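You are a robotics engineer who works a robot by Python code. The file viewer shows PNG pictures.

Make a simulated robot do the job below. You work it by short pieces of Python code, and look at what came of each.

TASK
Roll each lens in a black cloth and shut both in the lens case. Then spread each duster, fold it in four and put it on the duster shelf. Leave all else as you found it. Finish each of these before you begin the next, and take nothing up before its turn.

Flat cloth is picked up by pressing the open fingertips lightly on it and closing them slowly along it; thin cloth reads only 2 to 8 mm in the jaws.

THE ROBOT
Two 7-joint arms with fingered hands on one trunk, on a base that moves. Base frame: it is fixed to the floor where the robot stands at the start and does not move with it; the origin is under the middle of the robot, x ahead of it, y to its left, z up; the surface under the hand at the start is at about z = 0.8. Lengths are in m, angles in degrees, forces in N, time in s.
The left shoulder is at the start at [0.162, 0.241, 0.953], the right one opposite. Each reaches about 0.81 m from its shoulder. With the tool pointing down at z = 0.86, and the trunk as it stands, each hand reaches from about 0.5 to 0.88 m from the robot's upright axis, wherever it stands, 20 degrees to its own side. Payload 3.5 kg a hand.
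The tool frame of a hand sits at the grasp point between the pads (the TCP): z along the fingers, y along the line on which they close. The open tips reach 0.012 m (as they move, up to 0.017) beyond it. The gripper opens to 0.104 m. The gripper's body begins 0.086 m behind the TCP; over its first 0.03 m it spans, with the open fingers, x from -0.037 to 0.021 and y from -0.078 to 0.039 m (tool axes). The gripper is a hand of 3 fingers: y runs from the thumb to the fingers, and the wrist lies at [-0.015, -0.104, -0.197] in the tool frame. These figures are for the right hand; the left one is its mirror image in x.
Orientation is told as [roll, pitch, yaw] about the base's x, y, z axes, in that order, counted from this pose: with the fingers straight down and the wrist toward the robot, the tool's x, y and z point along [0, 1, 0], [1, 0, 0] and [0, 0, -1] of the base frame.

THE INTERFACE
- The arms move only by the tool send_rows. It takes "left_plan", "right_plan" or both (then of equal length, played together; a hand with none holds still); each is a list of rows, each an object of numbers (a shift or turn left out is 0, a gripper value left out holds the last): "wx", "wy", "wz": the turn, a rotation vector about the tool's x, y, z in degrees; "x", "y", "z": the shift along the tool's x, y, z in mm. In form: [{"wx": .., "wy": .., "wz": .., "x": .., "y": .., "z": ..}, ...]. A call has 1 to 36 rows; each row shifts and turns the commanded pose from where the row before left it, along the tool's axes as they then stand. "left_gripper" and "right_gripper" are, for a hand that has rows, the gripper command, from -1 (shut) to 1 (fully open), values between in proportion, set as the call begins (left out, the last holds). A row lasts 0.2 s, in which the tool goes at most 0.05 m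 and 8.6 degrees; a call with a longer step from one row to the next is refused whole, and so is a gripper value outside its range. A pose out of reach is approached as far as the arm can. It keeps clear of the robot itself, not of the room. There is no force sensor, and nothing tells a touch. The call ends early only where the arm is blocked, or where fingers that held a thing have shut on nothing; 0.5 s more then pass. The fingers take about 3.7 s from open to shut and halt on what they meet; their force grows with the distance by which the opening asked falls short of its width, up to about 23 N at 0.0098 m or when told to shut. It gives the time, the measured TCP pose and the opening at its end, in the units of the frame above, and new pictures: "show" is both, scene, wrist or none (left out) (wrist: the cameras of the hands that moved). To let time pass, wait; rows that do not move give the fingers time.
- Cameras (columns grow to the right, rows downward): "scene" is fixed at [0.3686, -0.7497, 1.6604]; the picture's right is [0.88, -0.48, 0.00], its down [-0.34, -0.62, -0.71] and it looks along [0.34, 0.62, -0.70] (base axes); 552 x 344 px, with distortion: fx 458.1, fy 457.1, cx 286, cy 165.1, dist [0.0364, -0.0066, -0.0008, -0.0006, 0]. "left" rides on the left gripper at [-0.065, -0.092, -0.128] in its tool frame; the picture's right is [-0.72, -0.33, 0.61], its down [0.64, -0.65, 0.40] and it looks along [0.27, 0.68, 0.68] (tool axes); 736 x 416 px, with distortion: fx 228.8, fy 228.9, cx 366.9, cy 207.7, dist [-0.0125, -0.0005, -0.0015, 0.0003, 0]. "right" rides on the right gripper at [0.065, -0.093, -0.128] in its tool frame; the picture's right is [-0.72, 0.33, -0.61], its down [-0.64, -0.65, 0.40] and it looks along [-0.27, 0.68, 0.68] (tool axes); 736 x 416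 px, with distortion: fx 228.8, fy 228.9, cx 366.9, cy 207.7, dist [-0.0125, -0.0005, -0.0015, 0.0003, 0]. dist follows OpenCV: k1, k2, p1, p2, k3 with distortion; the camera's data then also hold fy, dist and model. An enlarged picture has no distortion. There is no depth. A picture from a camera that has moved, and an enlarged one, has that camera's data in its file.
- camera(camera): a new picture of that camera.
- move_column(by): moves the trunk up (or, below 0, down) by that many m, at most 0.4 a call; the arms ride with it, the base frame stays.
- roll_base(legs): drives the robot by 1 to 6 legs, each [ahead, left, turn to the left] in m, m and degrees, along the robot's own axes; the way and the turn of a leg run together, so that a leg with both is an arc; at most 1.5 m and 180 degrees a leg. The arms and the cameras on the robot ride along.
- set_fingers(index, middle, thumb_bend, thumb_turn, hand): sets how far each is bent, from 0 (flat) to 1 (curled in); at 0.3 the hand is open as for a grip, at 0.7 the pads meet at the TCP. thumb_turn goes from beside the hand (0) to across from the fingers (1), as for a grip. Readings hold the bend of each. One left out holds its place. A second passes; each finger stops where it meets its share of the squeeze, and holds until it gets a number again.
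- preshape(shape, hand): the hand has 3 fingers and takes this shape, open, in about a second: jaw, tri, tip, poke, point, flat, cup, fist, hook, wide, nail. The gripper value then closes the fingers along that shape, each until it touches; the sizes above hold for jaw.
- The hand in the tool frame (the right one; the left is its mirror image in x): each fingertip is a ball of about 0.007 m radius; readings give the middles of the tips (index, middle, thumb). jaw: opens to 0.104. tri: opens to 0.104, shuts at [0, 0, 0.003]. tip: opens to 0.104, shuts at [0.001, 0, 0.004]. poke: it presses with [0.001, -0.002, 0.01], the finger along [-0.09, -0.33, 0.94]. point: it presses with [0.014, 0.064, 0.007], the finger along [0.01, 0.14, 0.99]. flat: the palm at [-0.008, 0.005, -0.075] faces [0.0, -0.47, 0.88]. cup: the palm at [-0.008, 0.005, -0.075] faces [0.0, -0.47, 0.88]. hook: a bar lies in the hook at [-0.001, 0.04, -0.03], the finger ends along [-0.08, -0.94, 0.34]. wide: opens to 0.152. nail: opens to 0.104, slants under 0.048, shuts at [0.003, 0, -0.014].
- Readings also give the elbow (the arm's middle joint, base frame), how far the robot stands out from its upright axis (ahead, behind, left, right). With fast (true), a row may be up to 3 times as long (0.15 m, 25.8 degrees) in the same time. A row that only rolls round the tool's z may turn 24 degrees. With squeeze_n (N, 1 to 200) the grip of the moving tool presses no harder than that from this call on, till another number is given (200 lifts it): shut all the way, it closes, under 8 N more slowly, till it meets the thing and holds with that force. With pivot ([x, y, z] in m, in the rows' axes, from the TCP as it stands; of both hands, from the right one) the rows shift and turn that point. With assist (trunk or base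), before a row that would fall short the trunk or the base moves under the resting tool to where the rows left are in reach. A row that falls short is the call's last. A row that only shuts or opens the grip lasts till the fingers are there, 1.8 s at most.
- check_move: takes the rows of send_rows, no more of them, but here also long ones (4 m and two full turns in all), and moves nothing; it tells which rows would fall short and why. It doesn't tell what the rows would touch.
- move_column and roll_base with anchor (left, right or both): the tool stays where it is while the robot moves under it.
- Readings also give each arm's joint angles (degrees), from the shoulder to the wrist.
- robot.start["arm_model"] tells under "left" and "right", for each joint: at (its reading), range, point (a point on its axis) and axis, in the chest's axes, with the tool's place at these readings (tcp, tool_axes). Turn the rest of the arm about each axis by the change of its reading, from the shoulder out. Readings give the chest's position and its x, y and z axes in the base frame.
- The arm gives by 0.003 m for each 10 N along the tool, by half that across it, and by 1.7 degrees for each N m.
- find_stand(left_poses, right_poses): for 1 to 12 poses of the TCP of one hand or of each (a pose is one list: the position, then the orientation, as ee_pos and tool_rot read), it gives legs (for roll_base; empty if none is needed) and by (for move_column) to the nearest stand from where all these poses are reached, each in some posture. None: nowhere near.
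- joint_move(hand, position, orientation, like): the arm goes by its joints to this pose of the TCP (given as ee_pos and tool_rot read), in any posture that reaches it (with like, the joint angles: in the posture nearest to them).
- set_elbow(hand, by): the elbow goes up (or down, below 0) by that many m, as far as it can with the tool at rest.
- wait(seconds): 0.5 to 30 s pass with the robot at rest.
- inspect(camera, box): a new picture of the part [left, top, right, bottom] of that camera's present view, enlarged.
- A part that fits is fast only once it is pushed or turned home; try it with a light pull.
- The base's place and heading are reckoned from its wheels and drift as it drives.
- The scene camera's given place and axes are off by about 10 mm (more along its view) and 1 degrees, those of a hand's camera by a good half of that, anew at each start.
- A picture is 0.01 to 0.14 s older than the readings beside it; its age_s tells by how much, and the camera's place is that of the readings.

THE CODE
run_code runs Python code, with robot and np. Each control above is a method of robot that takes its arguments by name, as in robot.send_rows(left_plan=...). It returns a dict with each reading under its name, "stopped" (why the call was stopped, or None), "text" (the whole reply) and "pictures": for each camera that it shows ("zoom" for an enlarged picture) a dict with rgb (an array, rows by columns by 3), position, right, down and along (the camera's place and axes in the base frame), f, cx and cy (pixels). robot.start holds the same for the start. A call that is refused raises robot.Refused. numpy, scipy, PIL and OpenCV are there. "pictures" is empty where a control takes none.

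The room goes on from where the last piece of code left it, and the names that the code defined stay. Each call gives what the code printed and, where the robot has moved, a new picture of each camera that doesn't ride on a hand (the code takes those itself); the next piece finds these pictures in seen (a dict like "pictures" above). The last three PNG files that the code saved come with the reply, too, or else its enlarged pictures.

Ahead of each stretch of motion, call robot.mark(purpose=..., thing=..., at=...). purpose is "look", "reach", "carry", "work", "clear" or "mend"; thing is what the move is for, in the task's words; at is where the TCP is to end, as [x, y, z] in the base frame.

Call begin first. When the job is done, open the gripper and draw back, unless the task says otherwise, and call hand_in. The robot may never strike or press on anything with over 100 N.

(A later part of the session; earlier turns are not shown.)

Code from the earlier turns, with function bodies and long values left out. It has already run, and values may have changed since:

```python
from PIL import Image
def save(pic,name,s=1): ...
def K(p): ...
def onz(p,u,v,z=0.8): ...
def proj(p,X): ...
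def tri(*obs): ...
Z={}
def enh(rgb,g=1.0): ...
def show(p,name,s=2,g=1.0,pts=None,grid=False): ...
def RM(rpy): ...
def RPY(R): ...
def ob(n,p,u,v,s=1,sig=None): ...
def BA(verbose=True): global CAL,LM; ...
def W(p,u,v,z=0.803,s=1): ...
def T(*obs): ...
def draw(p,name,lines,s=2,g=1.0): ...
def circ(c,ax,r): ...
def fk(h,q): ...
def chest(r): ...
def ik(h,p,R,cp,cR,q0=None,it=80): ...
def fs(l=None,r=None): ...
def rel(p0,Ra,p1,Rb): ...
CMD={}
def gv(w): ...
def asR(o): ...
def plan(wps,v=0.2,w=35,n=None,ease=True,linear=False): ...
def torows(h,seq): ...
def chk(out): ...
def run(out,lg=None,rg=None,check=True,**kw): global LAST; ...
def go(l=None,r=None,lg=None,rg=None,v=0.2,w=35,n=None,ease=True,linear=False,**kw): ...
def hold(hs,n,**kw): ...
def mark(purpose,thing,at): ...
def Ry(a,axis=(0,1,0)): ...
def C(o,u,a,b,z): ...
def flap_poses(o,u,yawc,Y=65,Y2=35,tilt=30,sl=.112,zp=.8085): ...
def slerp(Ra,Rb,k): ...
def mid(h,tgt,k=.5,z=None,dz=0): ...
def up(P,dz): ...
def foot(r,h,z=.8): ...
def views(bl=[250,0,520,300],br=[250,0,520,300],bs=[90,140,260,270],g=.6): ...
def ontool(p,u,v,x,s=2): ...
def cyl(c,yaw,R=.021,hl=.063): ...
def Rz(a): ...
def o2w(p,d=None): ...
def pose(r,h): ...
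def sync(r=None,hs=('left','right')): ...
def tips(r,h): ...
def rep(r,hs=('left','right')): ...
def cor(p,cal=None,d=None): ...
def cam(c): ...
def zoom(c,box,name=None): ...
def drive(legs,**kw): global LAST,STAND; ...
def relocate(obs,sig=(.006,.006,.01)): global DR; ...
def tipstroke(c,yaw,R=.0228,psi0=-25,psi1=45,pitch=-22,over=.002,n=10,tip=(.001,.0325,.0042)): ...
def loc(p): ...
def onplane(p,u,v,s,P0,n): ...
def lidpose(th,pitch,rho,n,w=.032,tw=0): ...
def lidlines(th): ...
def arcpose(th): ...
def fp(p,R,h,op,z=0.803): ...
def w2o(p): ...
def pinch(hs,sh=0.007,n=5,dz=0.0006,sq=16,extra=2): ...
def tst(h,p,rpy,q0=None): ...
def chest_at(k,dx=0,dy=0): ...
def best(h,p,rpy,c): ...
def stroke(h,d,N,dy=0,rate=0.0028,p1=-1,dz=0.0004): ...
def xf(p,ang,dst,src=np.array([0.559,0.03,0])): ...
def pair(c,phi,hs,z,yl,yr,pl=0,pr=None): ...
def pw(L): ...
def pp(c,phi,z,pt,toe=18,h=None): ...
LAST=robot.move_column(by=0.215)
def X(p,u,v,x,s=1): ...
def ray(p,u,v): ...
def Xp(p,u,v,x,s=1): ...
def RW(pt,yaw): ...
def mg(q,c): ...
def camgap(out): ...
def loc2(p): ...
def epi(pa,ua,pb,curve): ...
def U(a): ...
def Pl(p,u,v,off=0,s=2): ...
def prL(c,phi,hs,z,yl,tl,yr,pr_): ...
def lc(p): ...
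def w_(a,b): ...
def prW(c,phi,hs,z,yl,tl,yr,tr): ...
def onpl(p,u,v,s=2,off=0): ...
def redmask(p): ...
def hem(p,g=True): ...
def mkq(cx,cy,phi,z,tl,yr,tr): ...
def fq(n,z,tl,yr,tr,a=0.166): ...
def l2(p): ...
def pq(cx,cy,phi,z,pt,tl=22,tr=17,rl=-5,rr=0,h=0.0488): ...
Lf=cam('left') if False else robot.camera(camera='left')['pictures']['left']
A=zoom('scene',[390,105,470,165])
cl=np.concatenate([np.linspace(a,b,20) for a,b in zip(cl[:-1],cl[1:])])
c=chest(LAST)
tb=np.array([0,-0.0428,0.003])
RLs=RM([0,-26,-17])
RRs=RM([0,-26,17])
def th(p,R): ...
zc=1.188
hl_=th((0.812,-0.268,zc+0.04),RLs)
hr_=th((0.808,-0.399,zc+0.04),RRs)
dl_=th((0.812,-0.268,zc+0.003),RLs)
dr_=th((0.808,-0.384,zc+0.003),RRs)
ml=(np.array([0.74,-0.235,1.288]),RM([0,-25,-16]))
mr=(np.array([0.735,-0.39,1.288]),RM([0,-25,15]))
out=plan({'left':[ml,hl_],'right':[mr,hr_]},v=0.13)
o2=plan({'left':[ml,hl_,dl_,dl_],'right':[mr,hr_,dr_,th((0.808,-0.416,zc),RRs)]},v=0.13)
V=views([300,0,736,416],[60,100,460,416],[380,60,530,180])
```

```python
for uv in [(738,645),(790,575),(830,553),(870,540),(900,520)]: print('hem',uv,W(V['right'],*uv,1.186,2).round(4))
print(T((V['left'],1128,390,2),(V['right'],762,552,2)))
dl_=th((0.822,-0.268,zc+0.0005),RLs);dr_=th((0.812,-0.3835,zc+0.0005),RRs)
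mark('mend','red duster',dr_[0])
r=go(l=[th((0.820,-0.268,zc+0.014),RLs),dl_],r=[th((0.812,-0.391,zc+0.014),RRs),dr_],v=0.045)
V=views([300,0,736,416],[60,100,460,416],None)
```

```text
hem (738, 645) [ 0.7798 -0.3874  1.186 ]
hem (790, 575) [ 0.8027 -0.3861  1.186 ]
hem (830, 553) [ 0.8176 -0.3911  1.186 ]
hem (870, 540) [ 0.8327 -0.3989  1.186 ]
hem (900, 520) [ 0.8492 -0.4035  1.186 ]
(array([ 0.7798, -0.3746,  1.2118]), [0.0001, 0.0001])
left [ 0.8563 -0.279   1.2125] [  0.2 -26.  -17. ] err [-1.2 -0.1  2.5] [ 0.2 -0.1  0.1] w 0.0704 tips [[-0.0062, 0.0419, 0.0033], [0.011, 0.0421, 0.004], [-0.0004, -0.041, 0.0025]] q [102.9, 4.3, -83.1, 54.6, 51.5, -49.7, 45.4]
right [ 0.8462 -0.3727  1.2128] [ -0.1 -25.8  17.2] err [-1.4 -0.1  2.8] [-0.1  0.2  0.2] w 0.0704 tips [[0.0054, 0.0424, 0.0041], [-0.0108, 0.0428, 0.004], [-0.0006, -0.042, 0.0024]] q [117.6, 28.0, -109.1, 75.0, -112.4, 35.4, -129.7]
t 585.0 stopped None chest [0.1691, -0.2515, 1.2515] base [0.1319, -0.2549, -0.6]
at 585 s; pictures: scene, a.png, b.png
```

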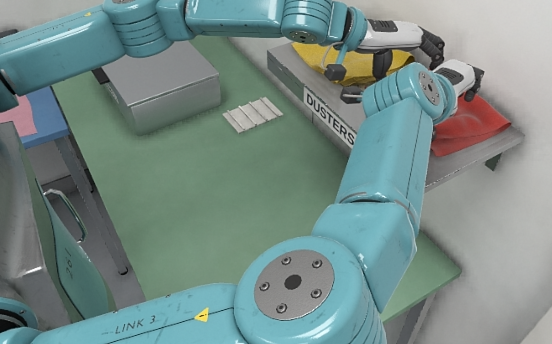

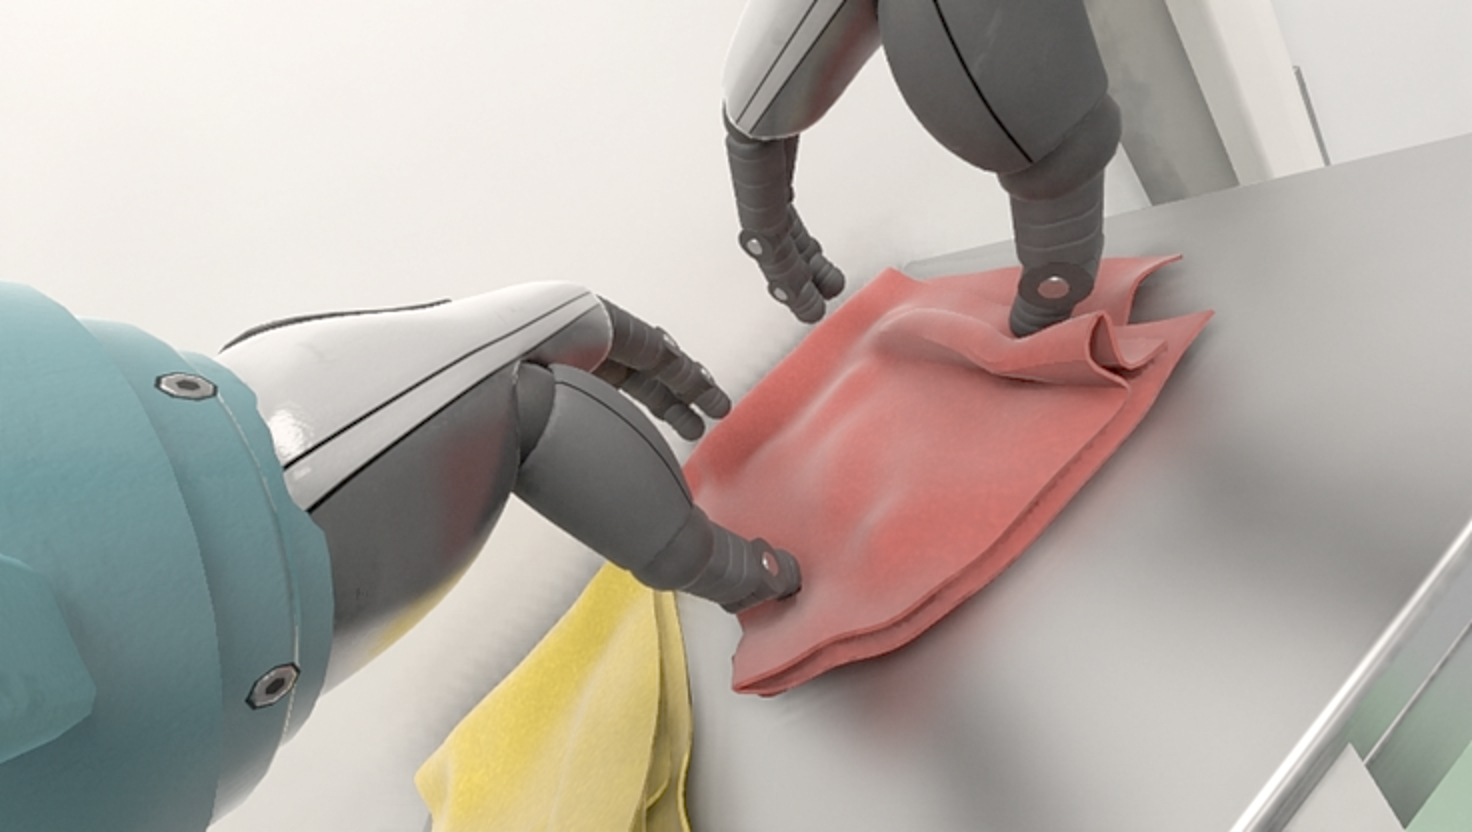

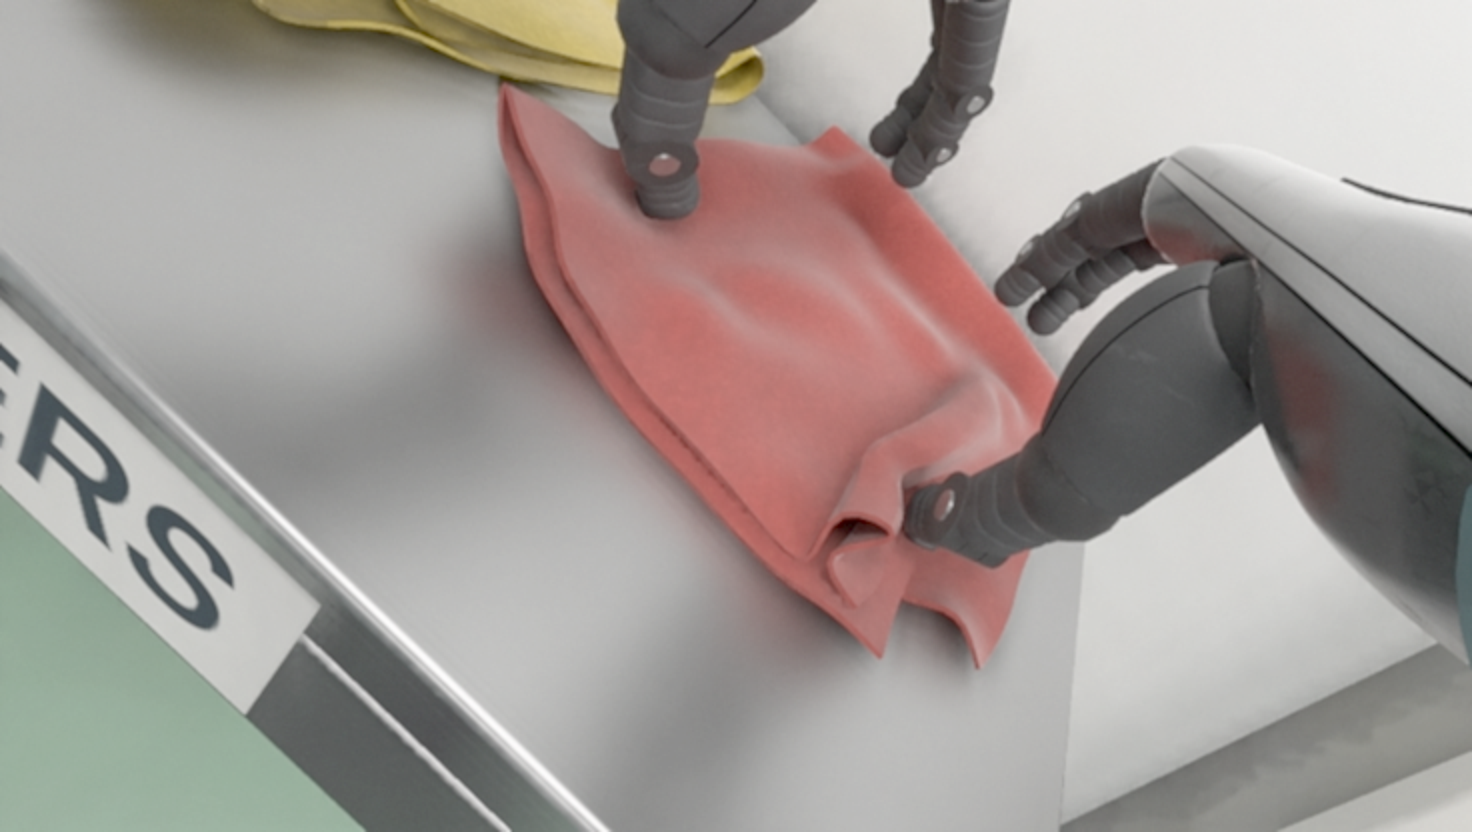

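```python
e_=th((0.812,-0.411,zc+0.0008),RRs)
mark('mend','red duster',e_[0])
r=go(r=[th((0.812,-0.390,zc+0.0018),RRs),e_],v=0.025)
V=views([300,0,736,416],[60,100,460,416],None)
```

```text
right [ 0.8472 -0.3995  1.2113] [  0.  -25.9  17. ] err [-0.3  0.6  1. ] [-0.   0.1  0. ] w 0.0707 tips [[0.0054, 0.0424, 0.0041], [-0.0108, 0.0428, 0.004], [0.0003, -0.0429, 0.0034]] q [117.5, 31.6, -109.2, 75.8, -110.5, 34.2, -133.3]
t 587.1 stopped None chest [0.1697, -0.2514, 1.2514] base [0.1319, -0.2549, -0.6]
at 587 s; pictures: scene, a.png, b.png
```

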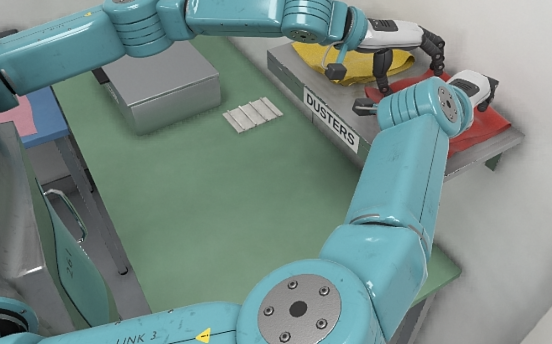

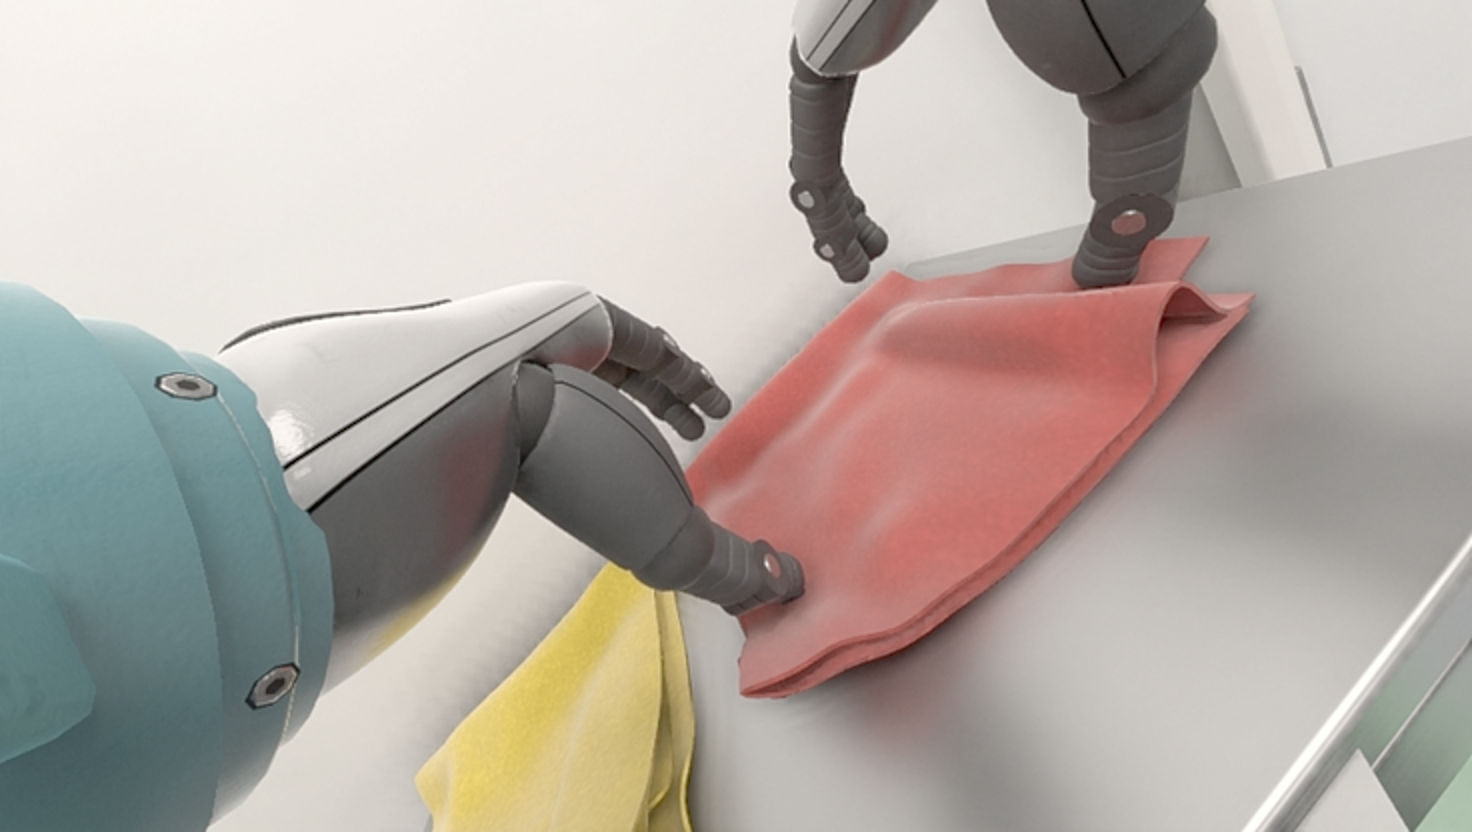

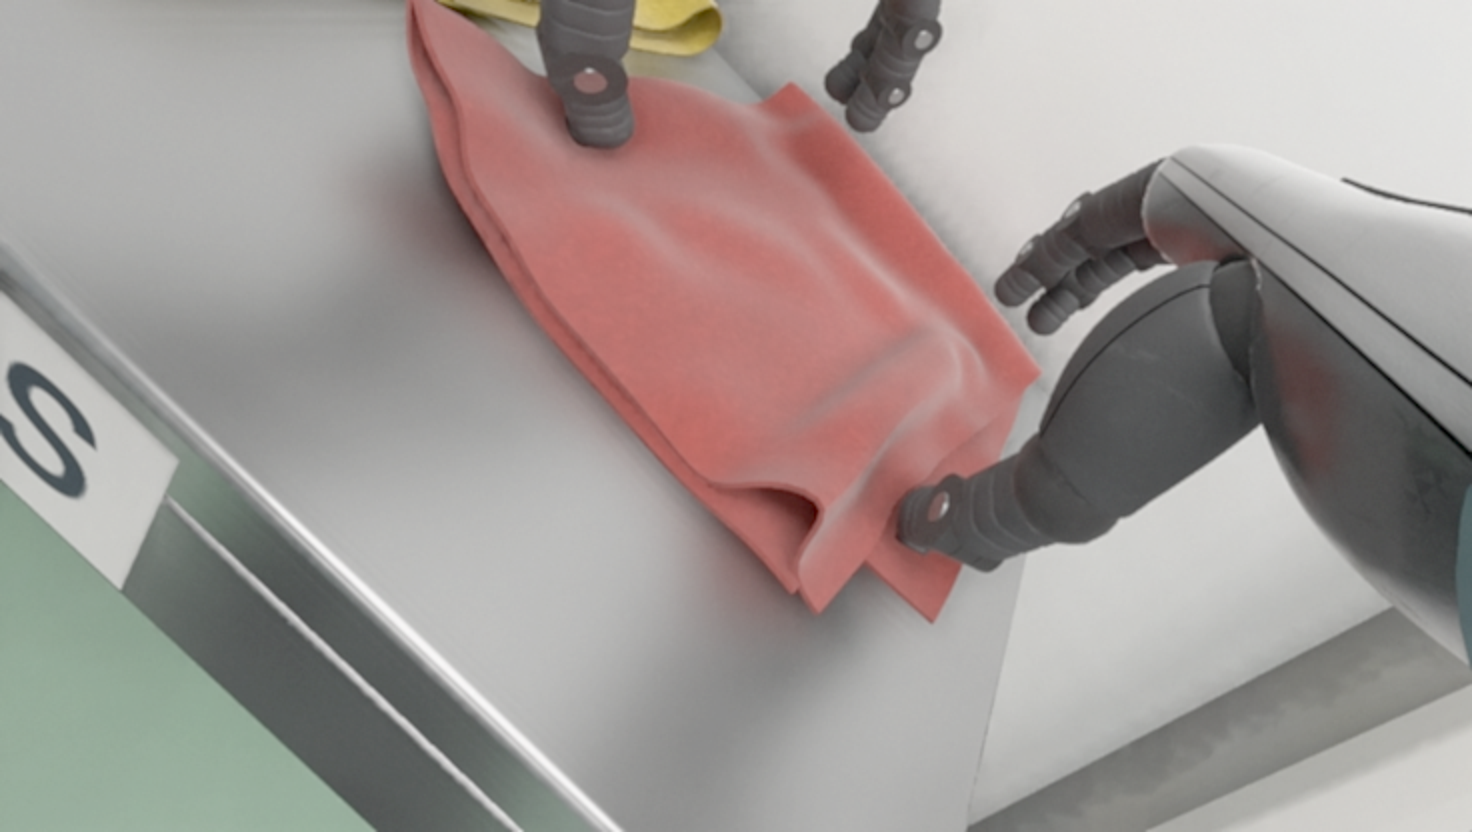

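```python
A=zoom('left',[540,60,680,190]);show(A,'a.png',2,0.7)
B=zoom('right',[210,220,350,340]);show(B,'b.png',2,0.7)
print('top corner',T((V['left'],1255,294,2),(V['right'],818,613,2)))
print('bottom corner',T((V['left'],1209,237,2),(V['right'],934,622,2)))
print('crest',T((V['left'],1180,283,2),(V['right'],815,497,2)))
print('valley',T((V['left'],1153,395,2),(V['right'],712,484,2)))
```

```text
top corner (array([ 0.7756, -0.403 ,  1.1829]), [0.0001, 0.0001])
bottom corner (array([ 0.7979, -0.4283,  1.1816]), [0.0001, 0.0001])
crest (array([ 0.7735, -0.3844,  1.205 ]), [0.0, 0.0])
valley (array([ 0.7758, -0.3682,  1.185 ]), [0.0, 0.0])
at 587 s; pictures: a.png, b.png
```

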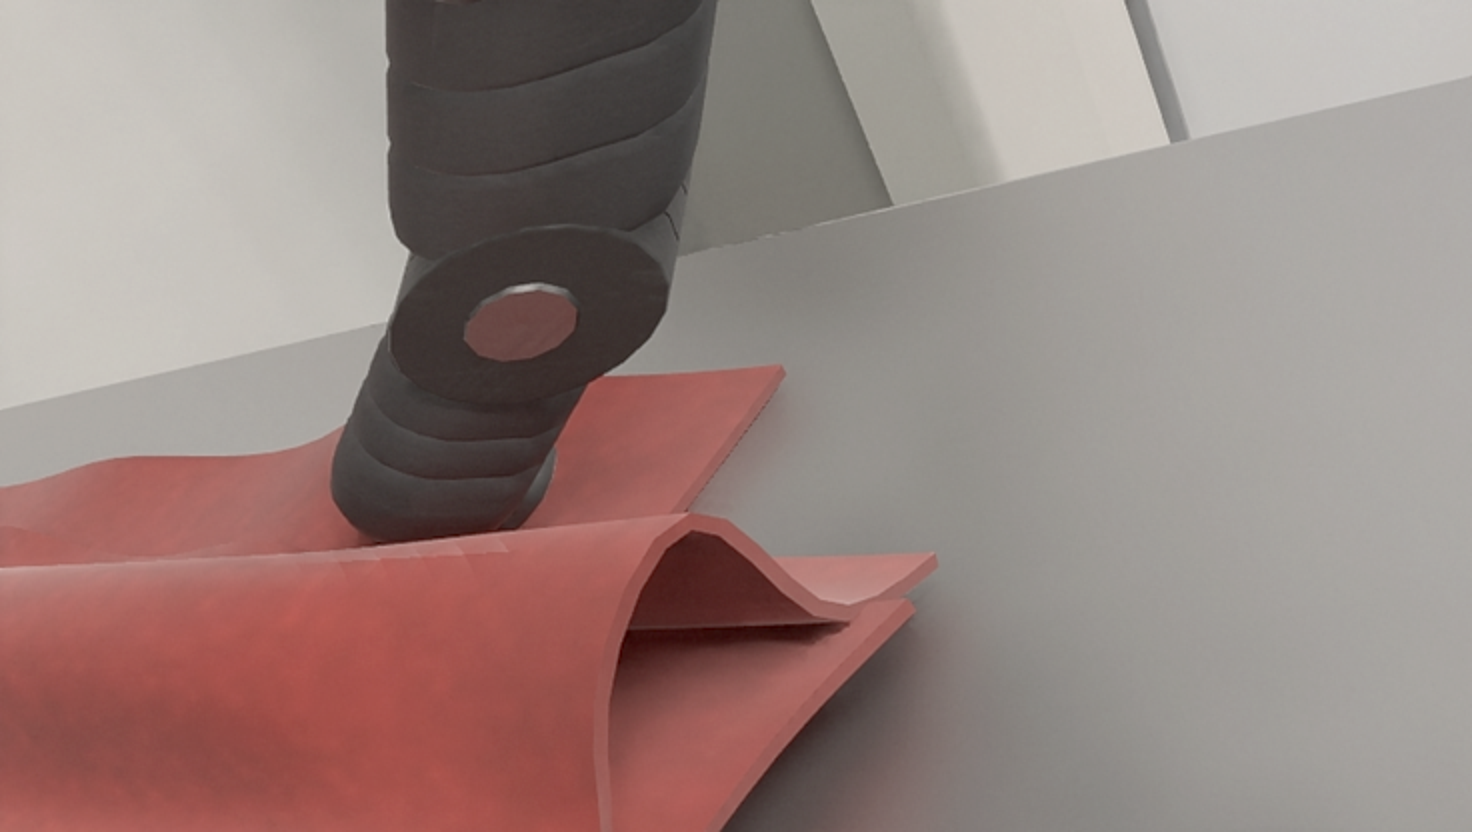

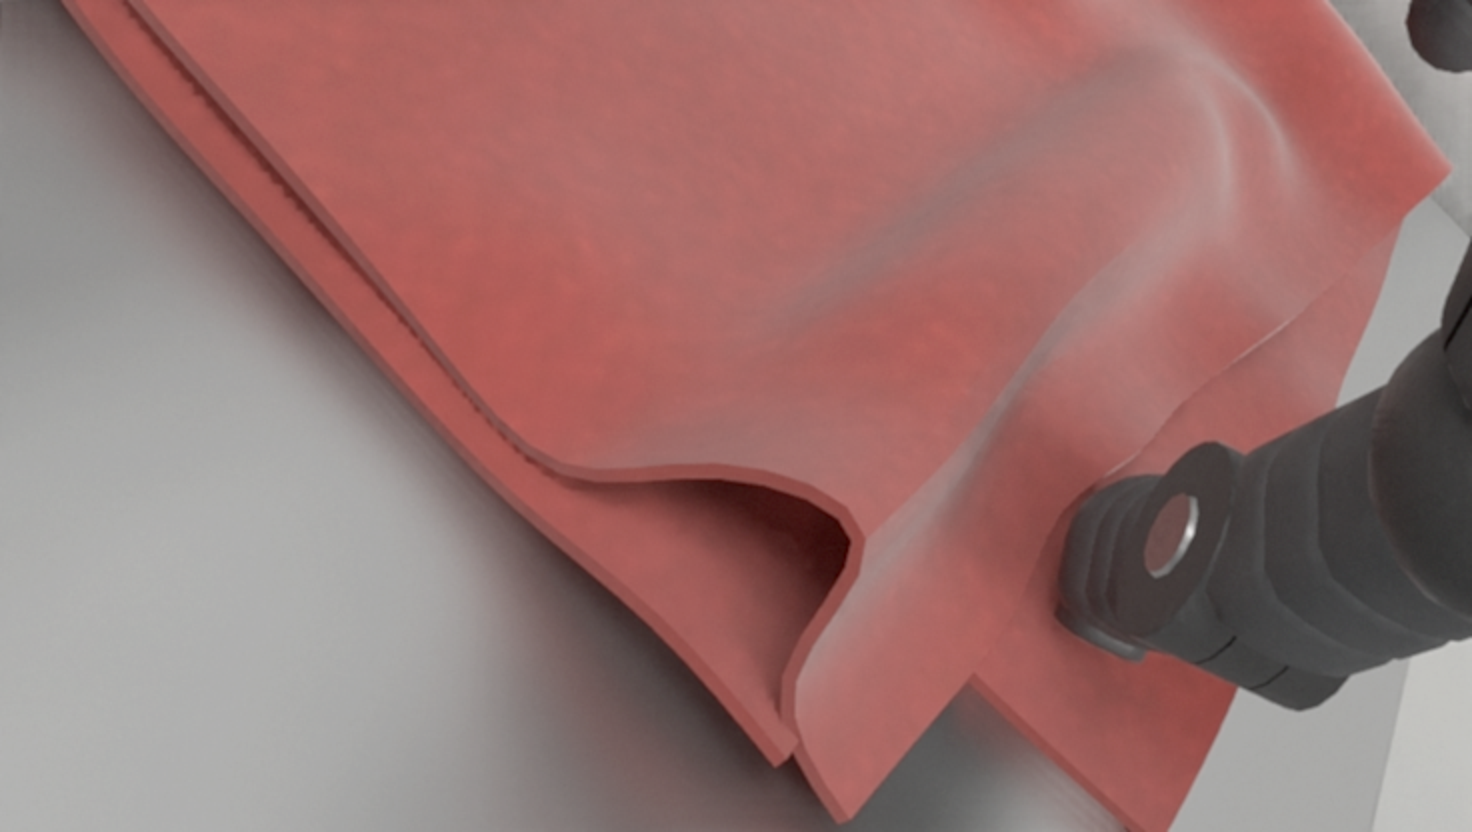

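```python
e_=th((0.801,-0.412,zc+0.0003),RRs)
mark('mend','red duster',e_[0])
wp=[th((0.811,-0.411,zc+0.010),RRs),th((0.804,-0.399,zc+0.014),RRs),th((0.802,-0.391,zc+0.006),RRs),th((0.802,-0.391,zc+0.001),RRs)]
o1=plan({'right':wp},v=0.04)
p0=wp[-1][0]
rows=o1['right']+[(p0+(e_[0]-p0)*s,RRs) for s in (0.08,0.25,0.45,0.65,0.85,1.0)]
r=run({'right':rows})
V=views([300,0,736,416],[60,100,460,416],None)
```

```text
right [ 0.8362 -0.4003  1.212 ] [  0.  -25.9  17. ] err [-0.4  0.8  2.2] [-0.   0.1  0. ] w 0.0704 tips [[0.0054, 0.0424, 0.0041], [-0.0108, 0.0428, 0.004], [0.0003, -0.0429, 0.0034]] q [119.3, 33.1, -110.6, 79.6, -112.3, 34.5, -129.9]
t 590.4 stopped None chest [0.1696, -0.2513, 1.2509] base [0.1319, -0.2549, -0.6]
at 590 s; pictures: scene, a.png, b.png
```

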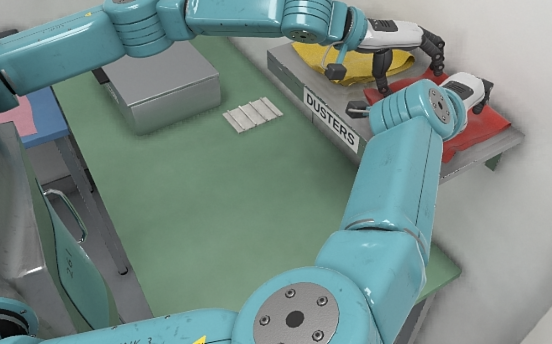

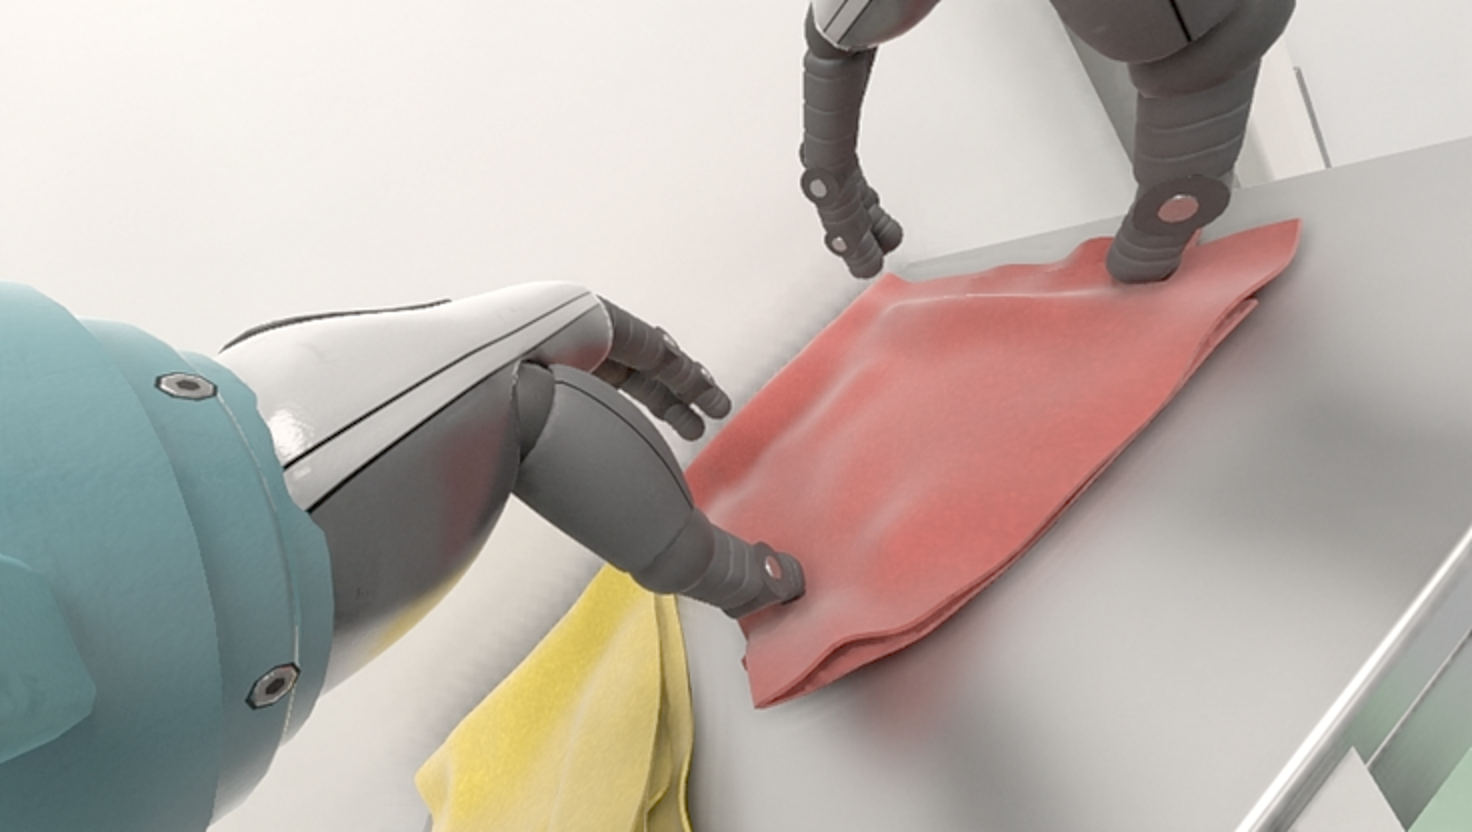

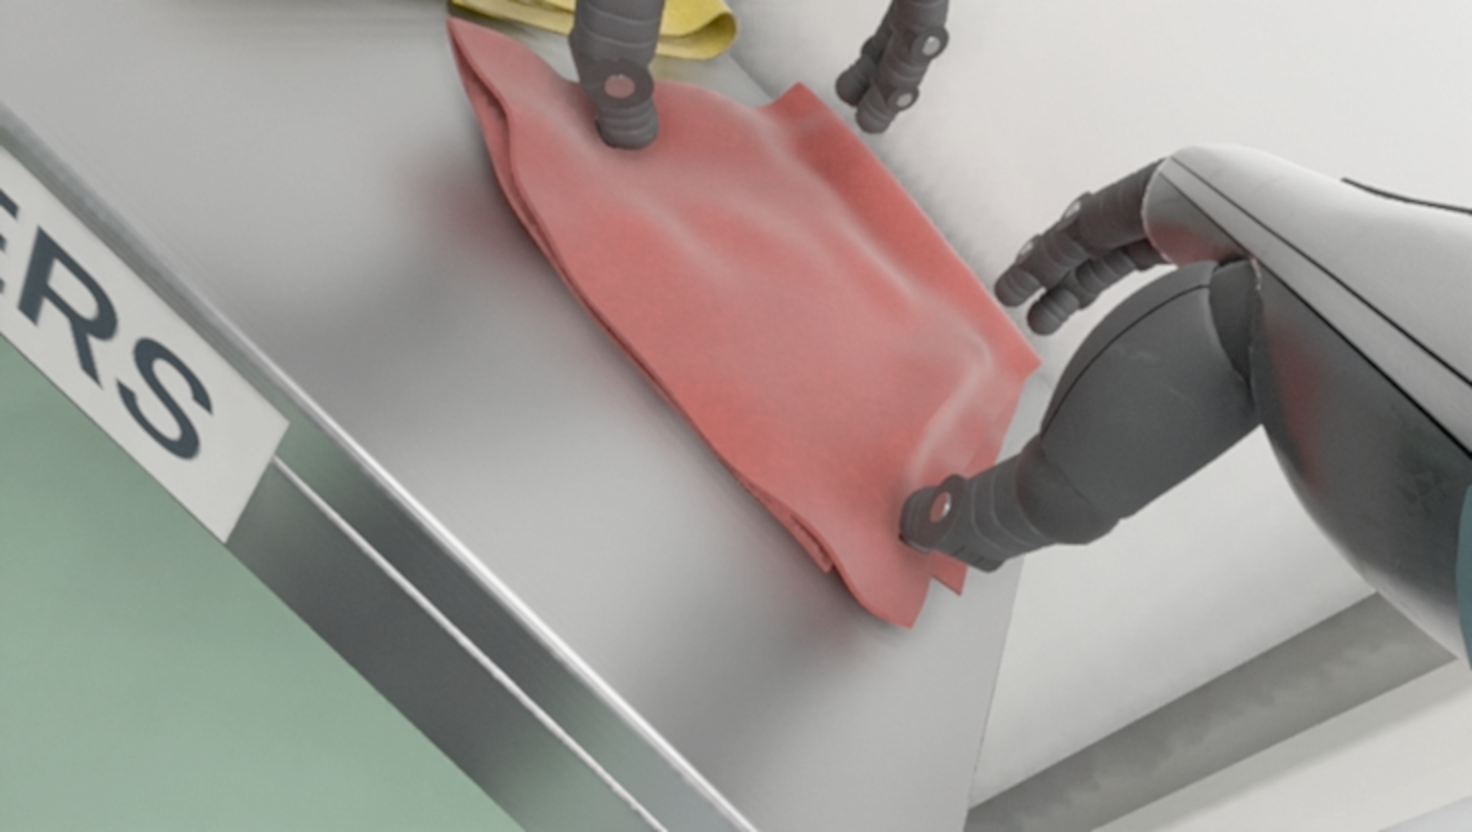

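```python
pl_,Rl_=CMD['left'];pr_,Rr_=CMD['right']
wl=[(pl_+[0,0,0.025],Rl_),(pl_+[-0.012,0.003,0.06],Rl_),((0.755,-0.24,1.297),[0,-25,-16]),((0.61,-0.17,1.29),[0,-22,-15])]
wr=[(pr_+[0,0,0.025],Rr_),(pr_+[-0.012,0,0.06],Rr_),((0.745,-0.395,1.297),[0,-25,15]),((0.58,-0.39,1.28),[0,-22,12])]
out=plan({'left':wl,'right':wr},v=0.11);print(len(out['left']),chk(out),min(camgap(out)))
mark('clear','red duster',wr[-1][0])
k=5
r=run({h:out[h][:k] for h in out});r=run({h:out[h][k:] for h in out},lg=1,rg=1) if False else r
print([out['right'][i][0].round(3) for i in range(k+1)])
V=views([300,0,736,416],[60,100,460,416],None)
```

```text
17 ['every row is in reach'] 0.083
left [ 0.828  -0.2695  1.2807] [  0.3 -26.1 -17. ] err [-0.1  0.4 -0.5] [ 0.2 -0.3  0. ] w 0.0698 tips [[-0.0062, 0.0419, 0.0033], [0.011, 0.0421, 0.004], [0.0006, -0.0434, 0.0032]] q [110.1, 7.8, -81.0, 61.3, 56.5, -57.3, 45.0]
right [ 0.8094 -0.4003  1.2807] [ -0.1 -26.   16.6] err [ 0.2 -0.  -0.4] [-0.1 -0.1 -0.2] w 0.0732 tips [[0.0054, 0.0424, 0.0041], [-0.0108, 0.0428, 0.004], [0.0003, -0.0429, 0.0034]] q [126.9, 34.7, -107.7, 82.6, -104.8, 42.0, -134.3]
t 591.8 stopped None chest [0.1705, -0.2515, 1.2501] base [0.1318, -0.2549, -0.6]
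[array([ 0.837, -0.401,  1.217]), array([ 0.837, -0.401,  1.234]), array([ 0.832, -0.401,  1.257]), array([ 0.822, -0.401,  1.272]), array([ 0.809, -0.4  ,  1.281]), array([ 0.792, -0.399,  1.289])]
at 592 s; pictures: scene, a.png, b.png
```

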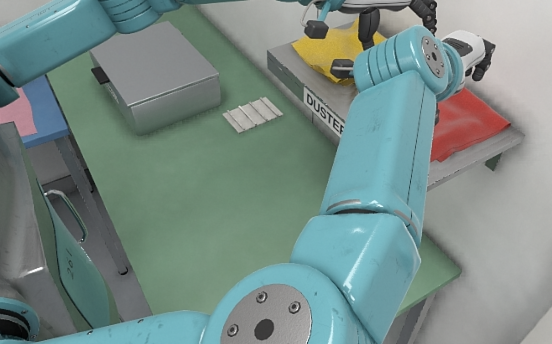

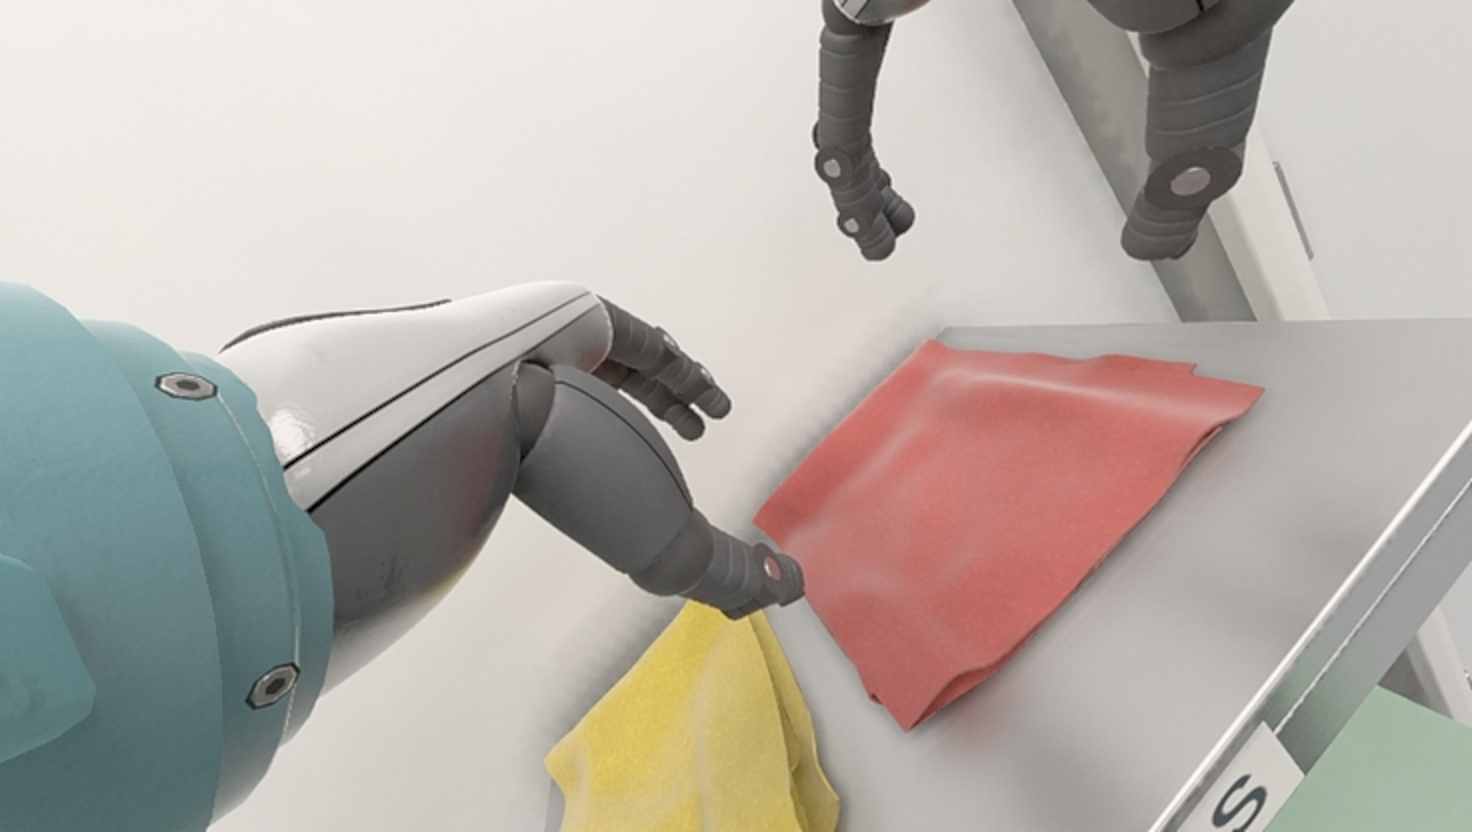

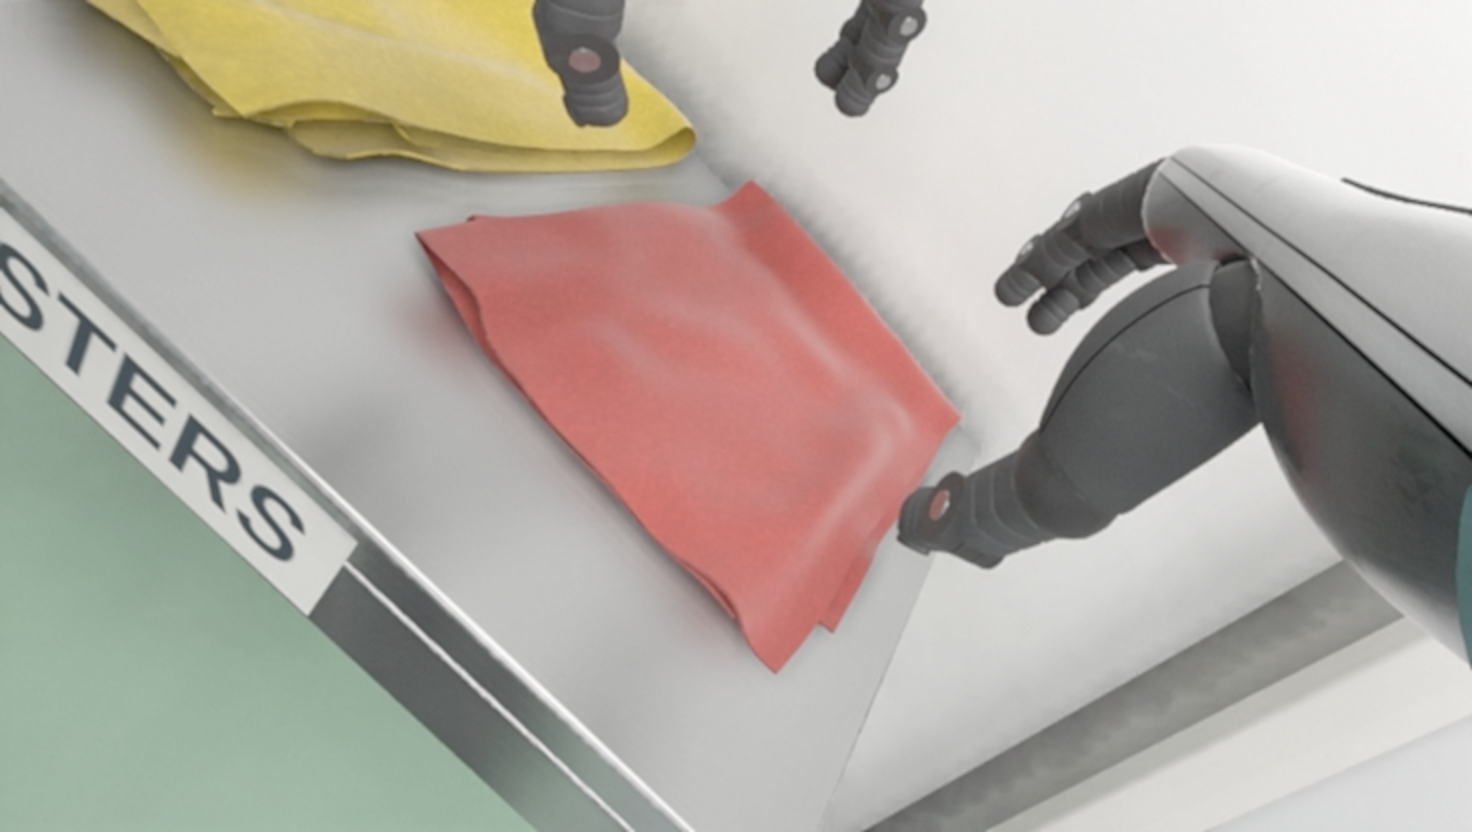

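```python
print('top corner',T((V['left'],1265,389,2),(V['right'],776,673,2)))
print('2nd corner',T((V['left'],1222,428,2),(V['right'],735,618,2)))
print('bottom corner',T((V['left'],1196,364,2),(V['right'],833,631,2)))
print('fold corner',T((V['left'],908,731,2),(V['right'],416,235,2)))
print('back left',T((V['left'],753,522,2),(V['right'],751,181,2)))
print('back right',T((V['left'],930,339,2),(V['right'],961,417,2)))
r=run({h:out[h][k:] for h in out},lg=1,rg=1)
S1=zoom('scene',[260,0,540,220]);show(S1,'a.png',2,0.6)
S2=zoom('scene',[0,0,300,200]);show(S2,'b.png',2,0.7)
```

```text
top corner (array([ 0.7732, -0.4194,  1.1803]), [0.0, 0.0])
2nd corner (array([ 0.773 , -0.3984,  1.1836]), [0.0001, 0.0001])
bottom corner (array([ 0.7962, -0.4272,  1.1811]), [0.0, 0.0])
fold corner (array([ 0.7744, -0.2485,  1.1937]), [0.0002, 0.0002])
back left (array([ 0.9307, -0.244 ,  1.2006]), [0.0003, 0.0003])
back right (array([ 0.9347, -0.4196,  1.1933]), [0.0, 0.0])
left [ 0.6108 -0.1703  1.2891] [  0.1 -22.2 -15. ] err [ 0.8 -0.3 -0.9] [ 0.  -0.2  0.1] w 0.1017 tips [[-0.0054, 0.0584, 0.0025], [0.0108, 0.059, 0.0036], [-0.0001, -0.0596, 0.0018]] q [119.2, 39.3, -76.0, 122.5, 65.7, -83.4, 70.3]
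right [ 0.5809 -0.3902  1.2794] [ -0.1 -22.1  11.9] err [ 0.9 -0.2 -0.6] [-0.1 -0.1 -0.1] w 0.1038 tips [[0.0061, 0.0572, 0.0035], [-0.011, 0.0586, 0.0041], [0.0, -0.0594, 0.0018]] q [147.4, 49.8, -104.8, 132.6, -106.0, 68.8, -101.2]
t 594.6 stopped None chest [0.1708, -0.2516, 1.249] base [0.1319, -0.2549, -0.6]
at 595 s; pictures: scene, a.png, b.png
```

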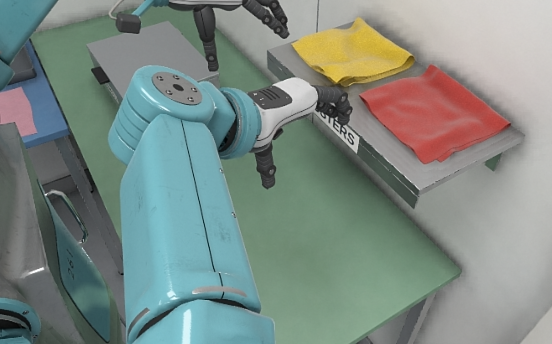

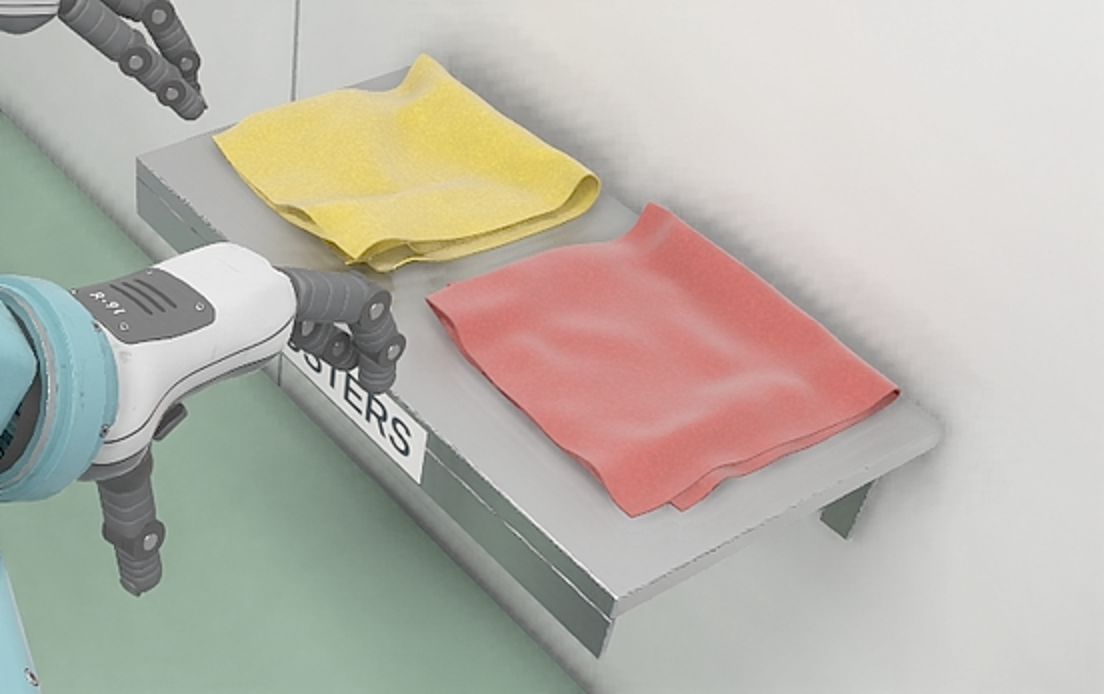

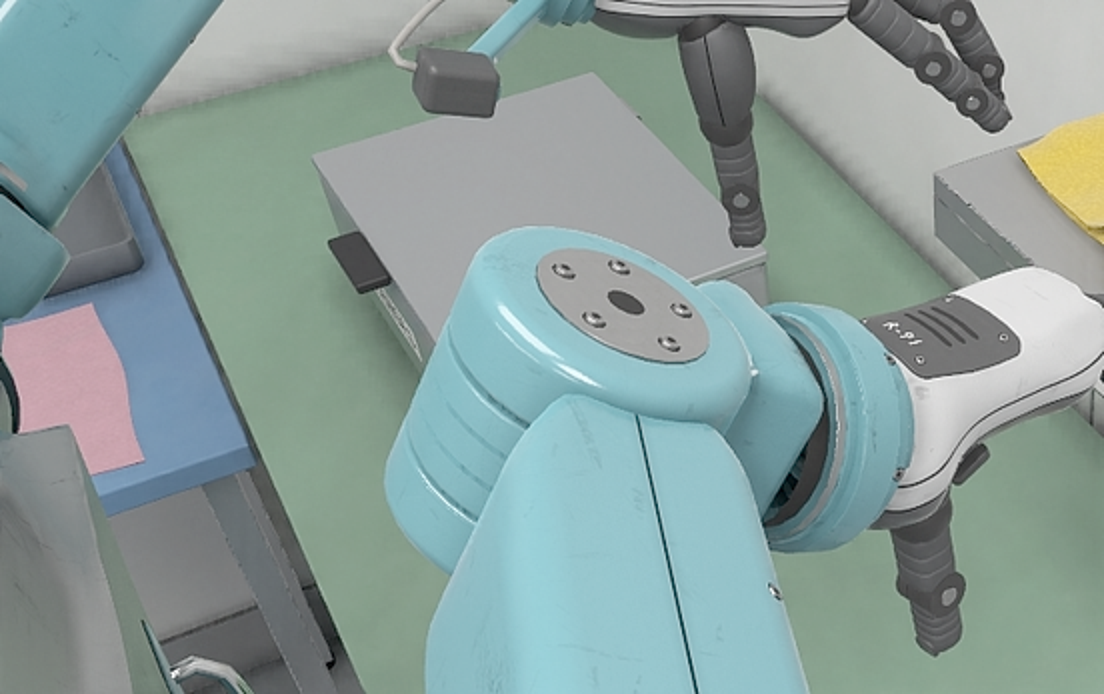

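```python
st=robot.start['pictures']['scene']
now=robot.camera(camera='scene')['pictures']['scene']
im=np.concatenate([st['rgb'],now['rgb']],0);Image.fromarray(im).resize((1104,1376),Image.BICUBIC).save('a.png')
S3=zoom('scene',[0,70,90,160]);show(S3,'b.png',2,0.8)
print([k for k in Z])
for uv in [(21.5,87),(36,133),(0,92)]: print(W(now,*uv,0.80,1) if 'cam' in now else onz(now,*uv,0.80))
```

```text
['lens', 'case', 'dust', 'l1', 'lid', 'r1', 'lh', 'rh', 'shelf', 'lf', 'rf', 'rshelf', 'a1', 'cart', 'case2', 'ys', 'rs', 'rr', 'a.png', 'b.png', 'c.png']
[0.2197 0.7218 0.8   ]
[0.2262 0.4643 0.8   ]
[0.1585 0.724  0.8   ]
at 595 s; pictures: a.png, b.png
```

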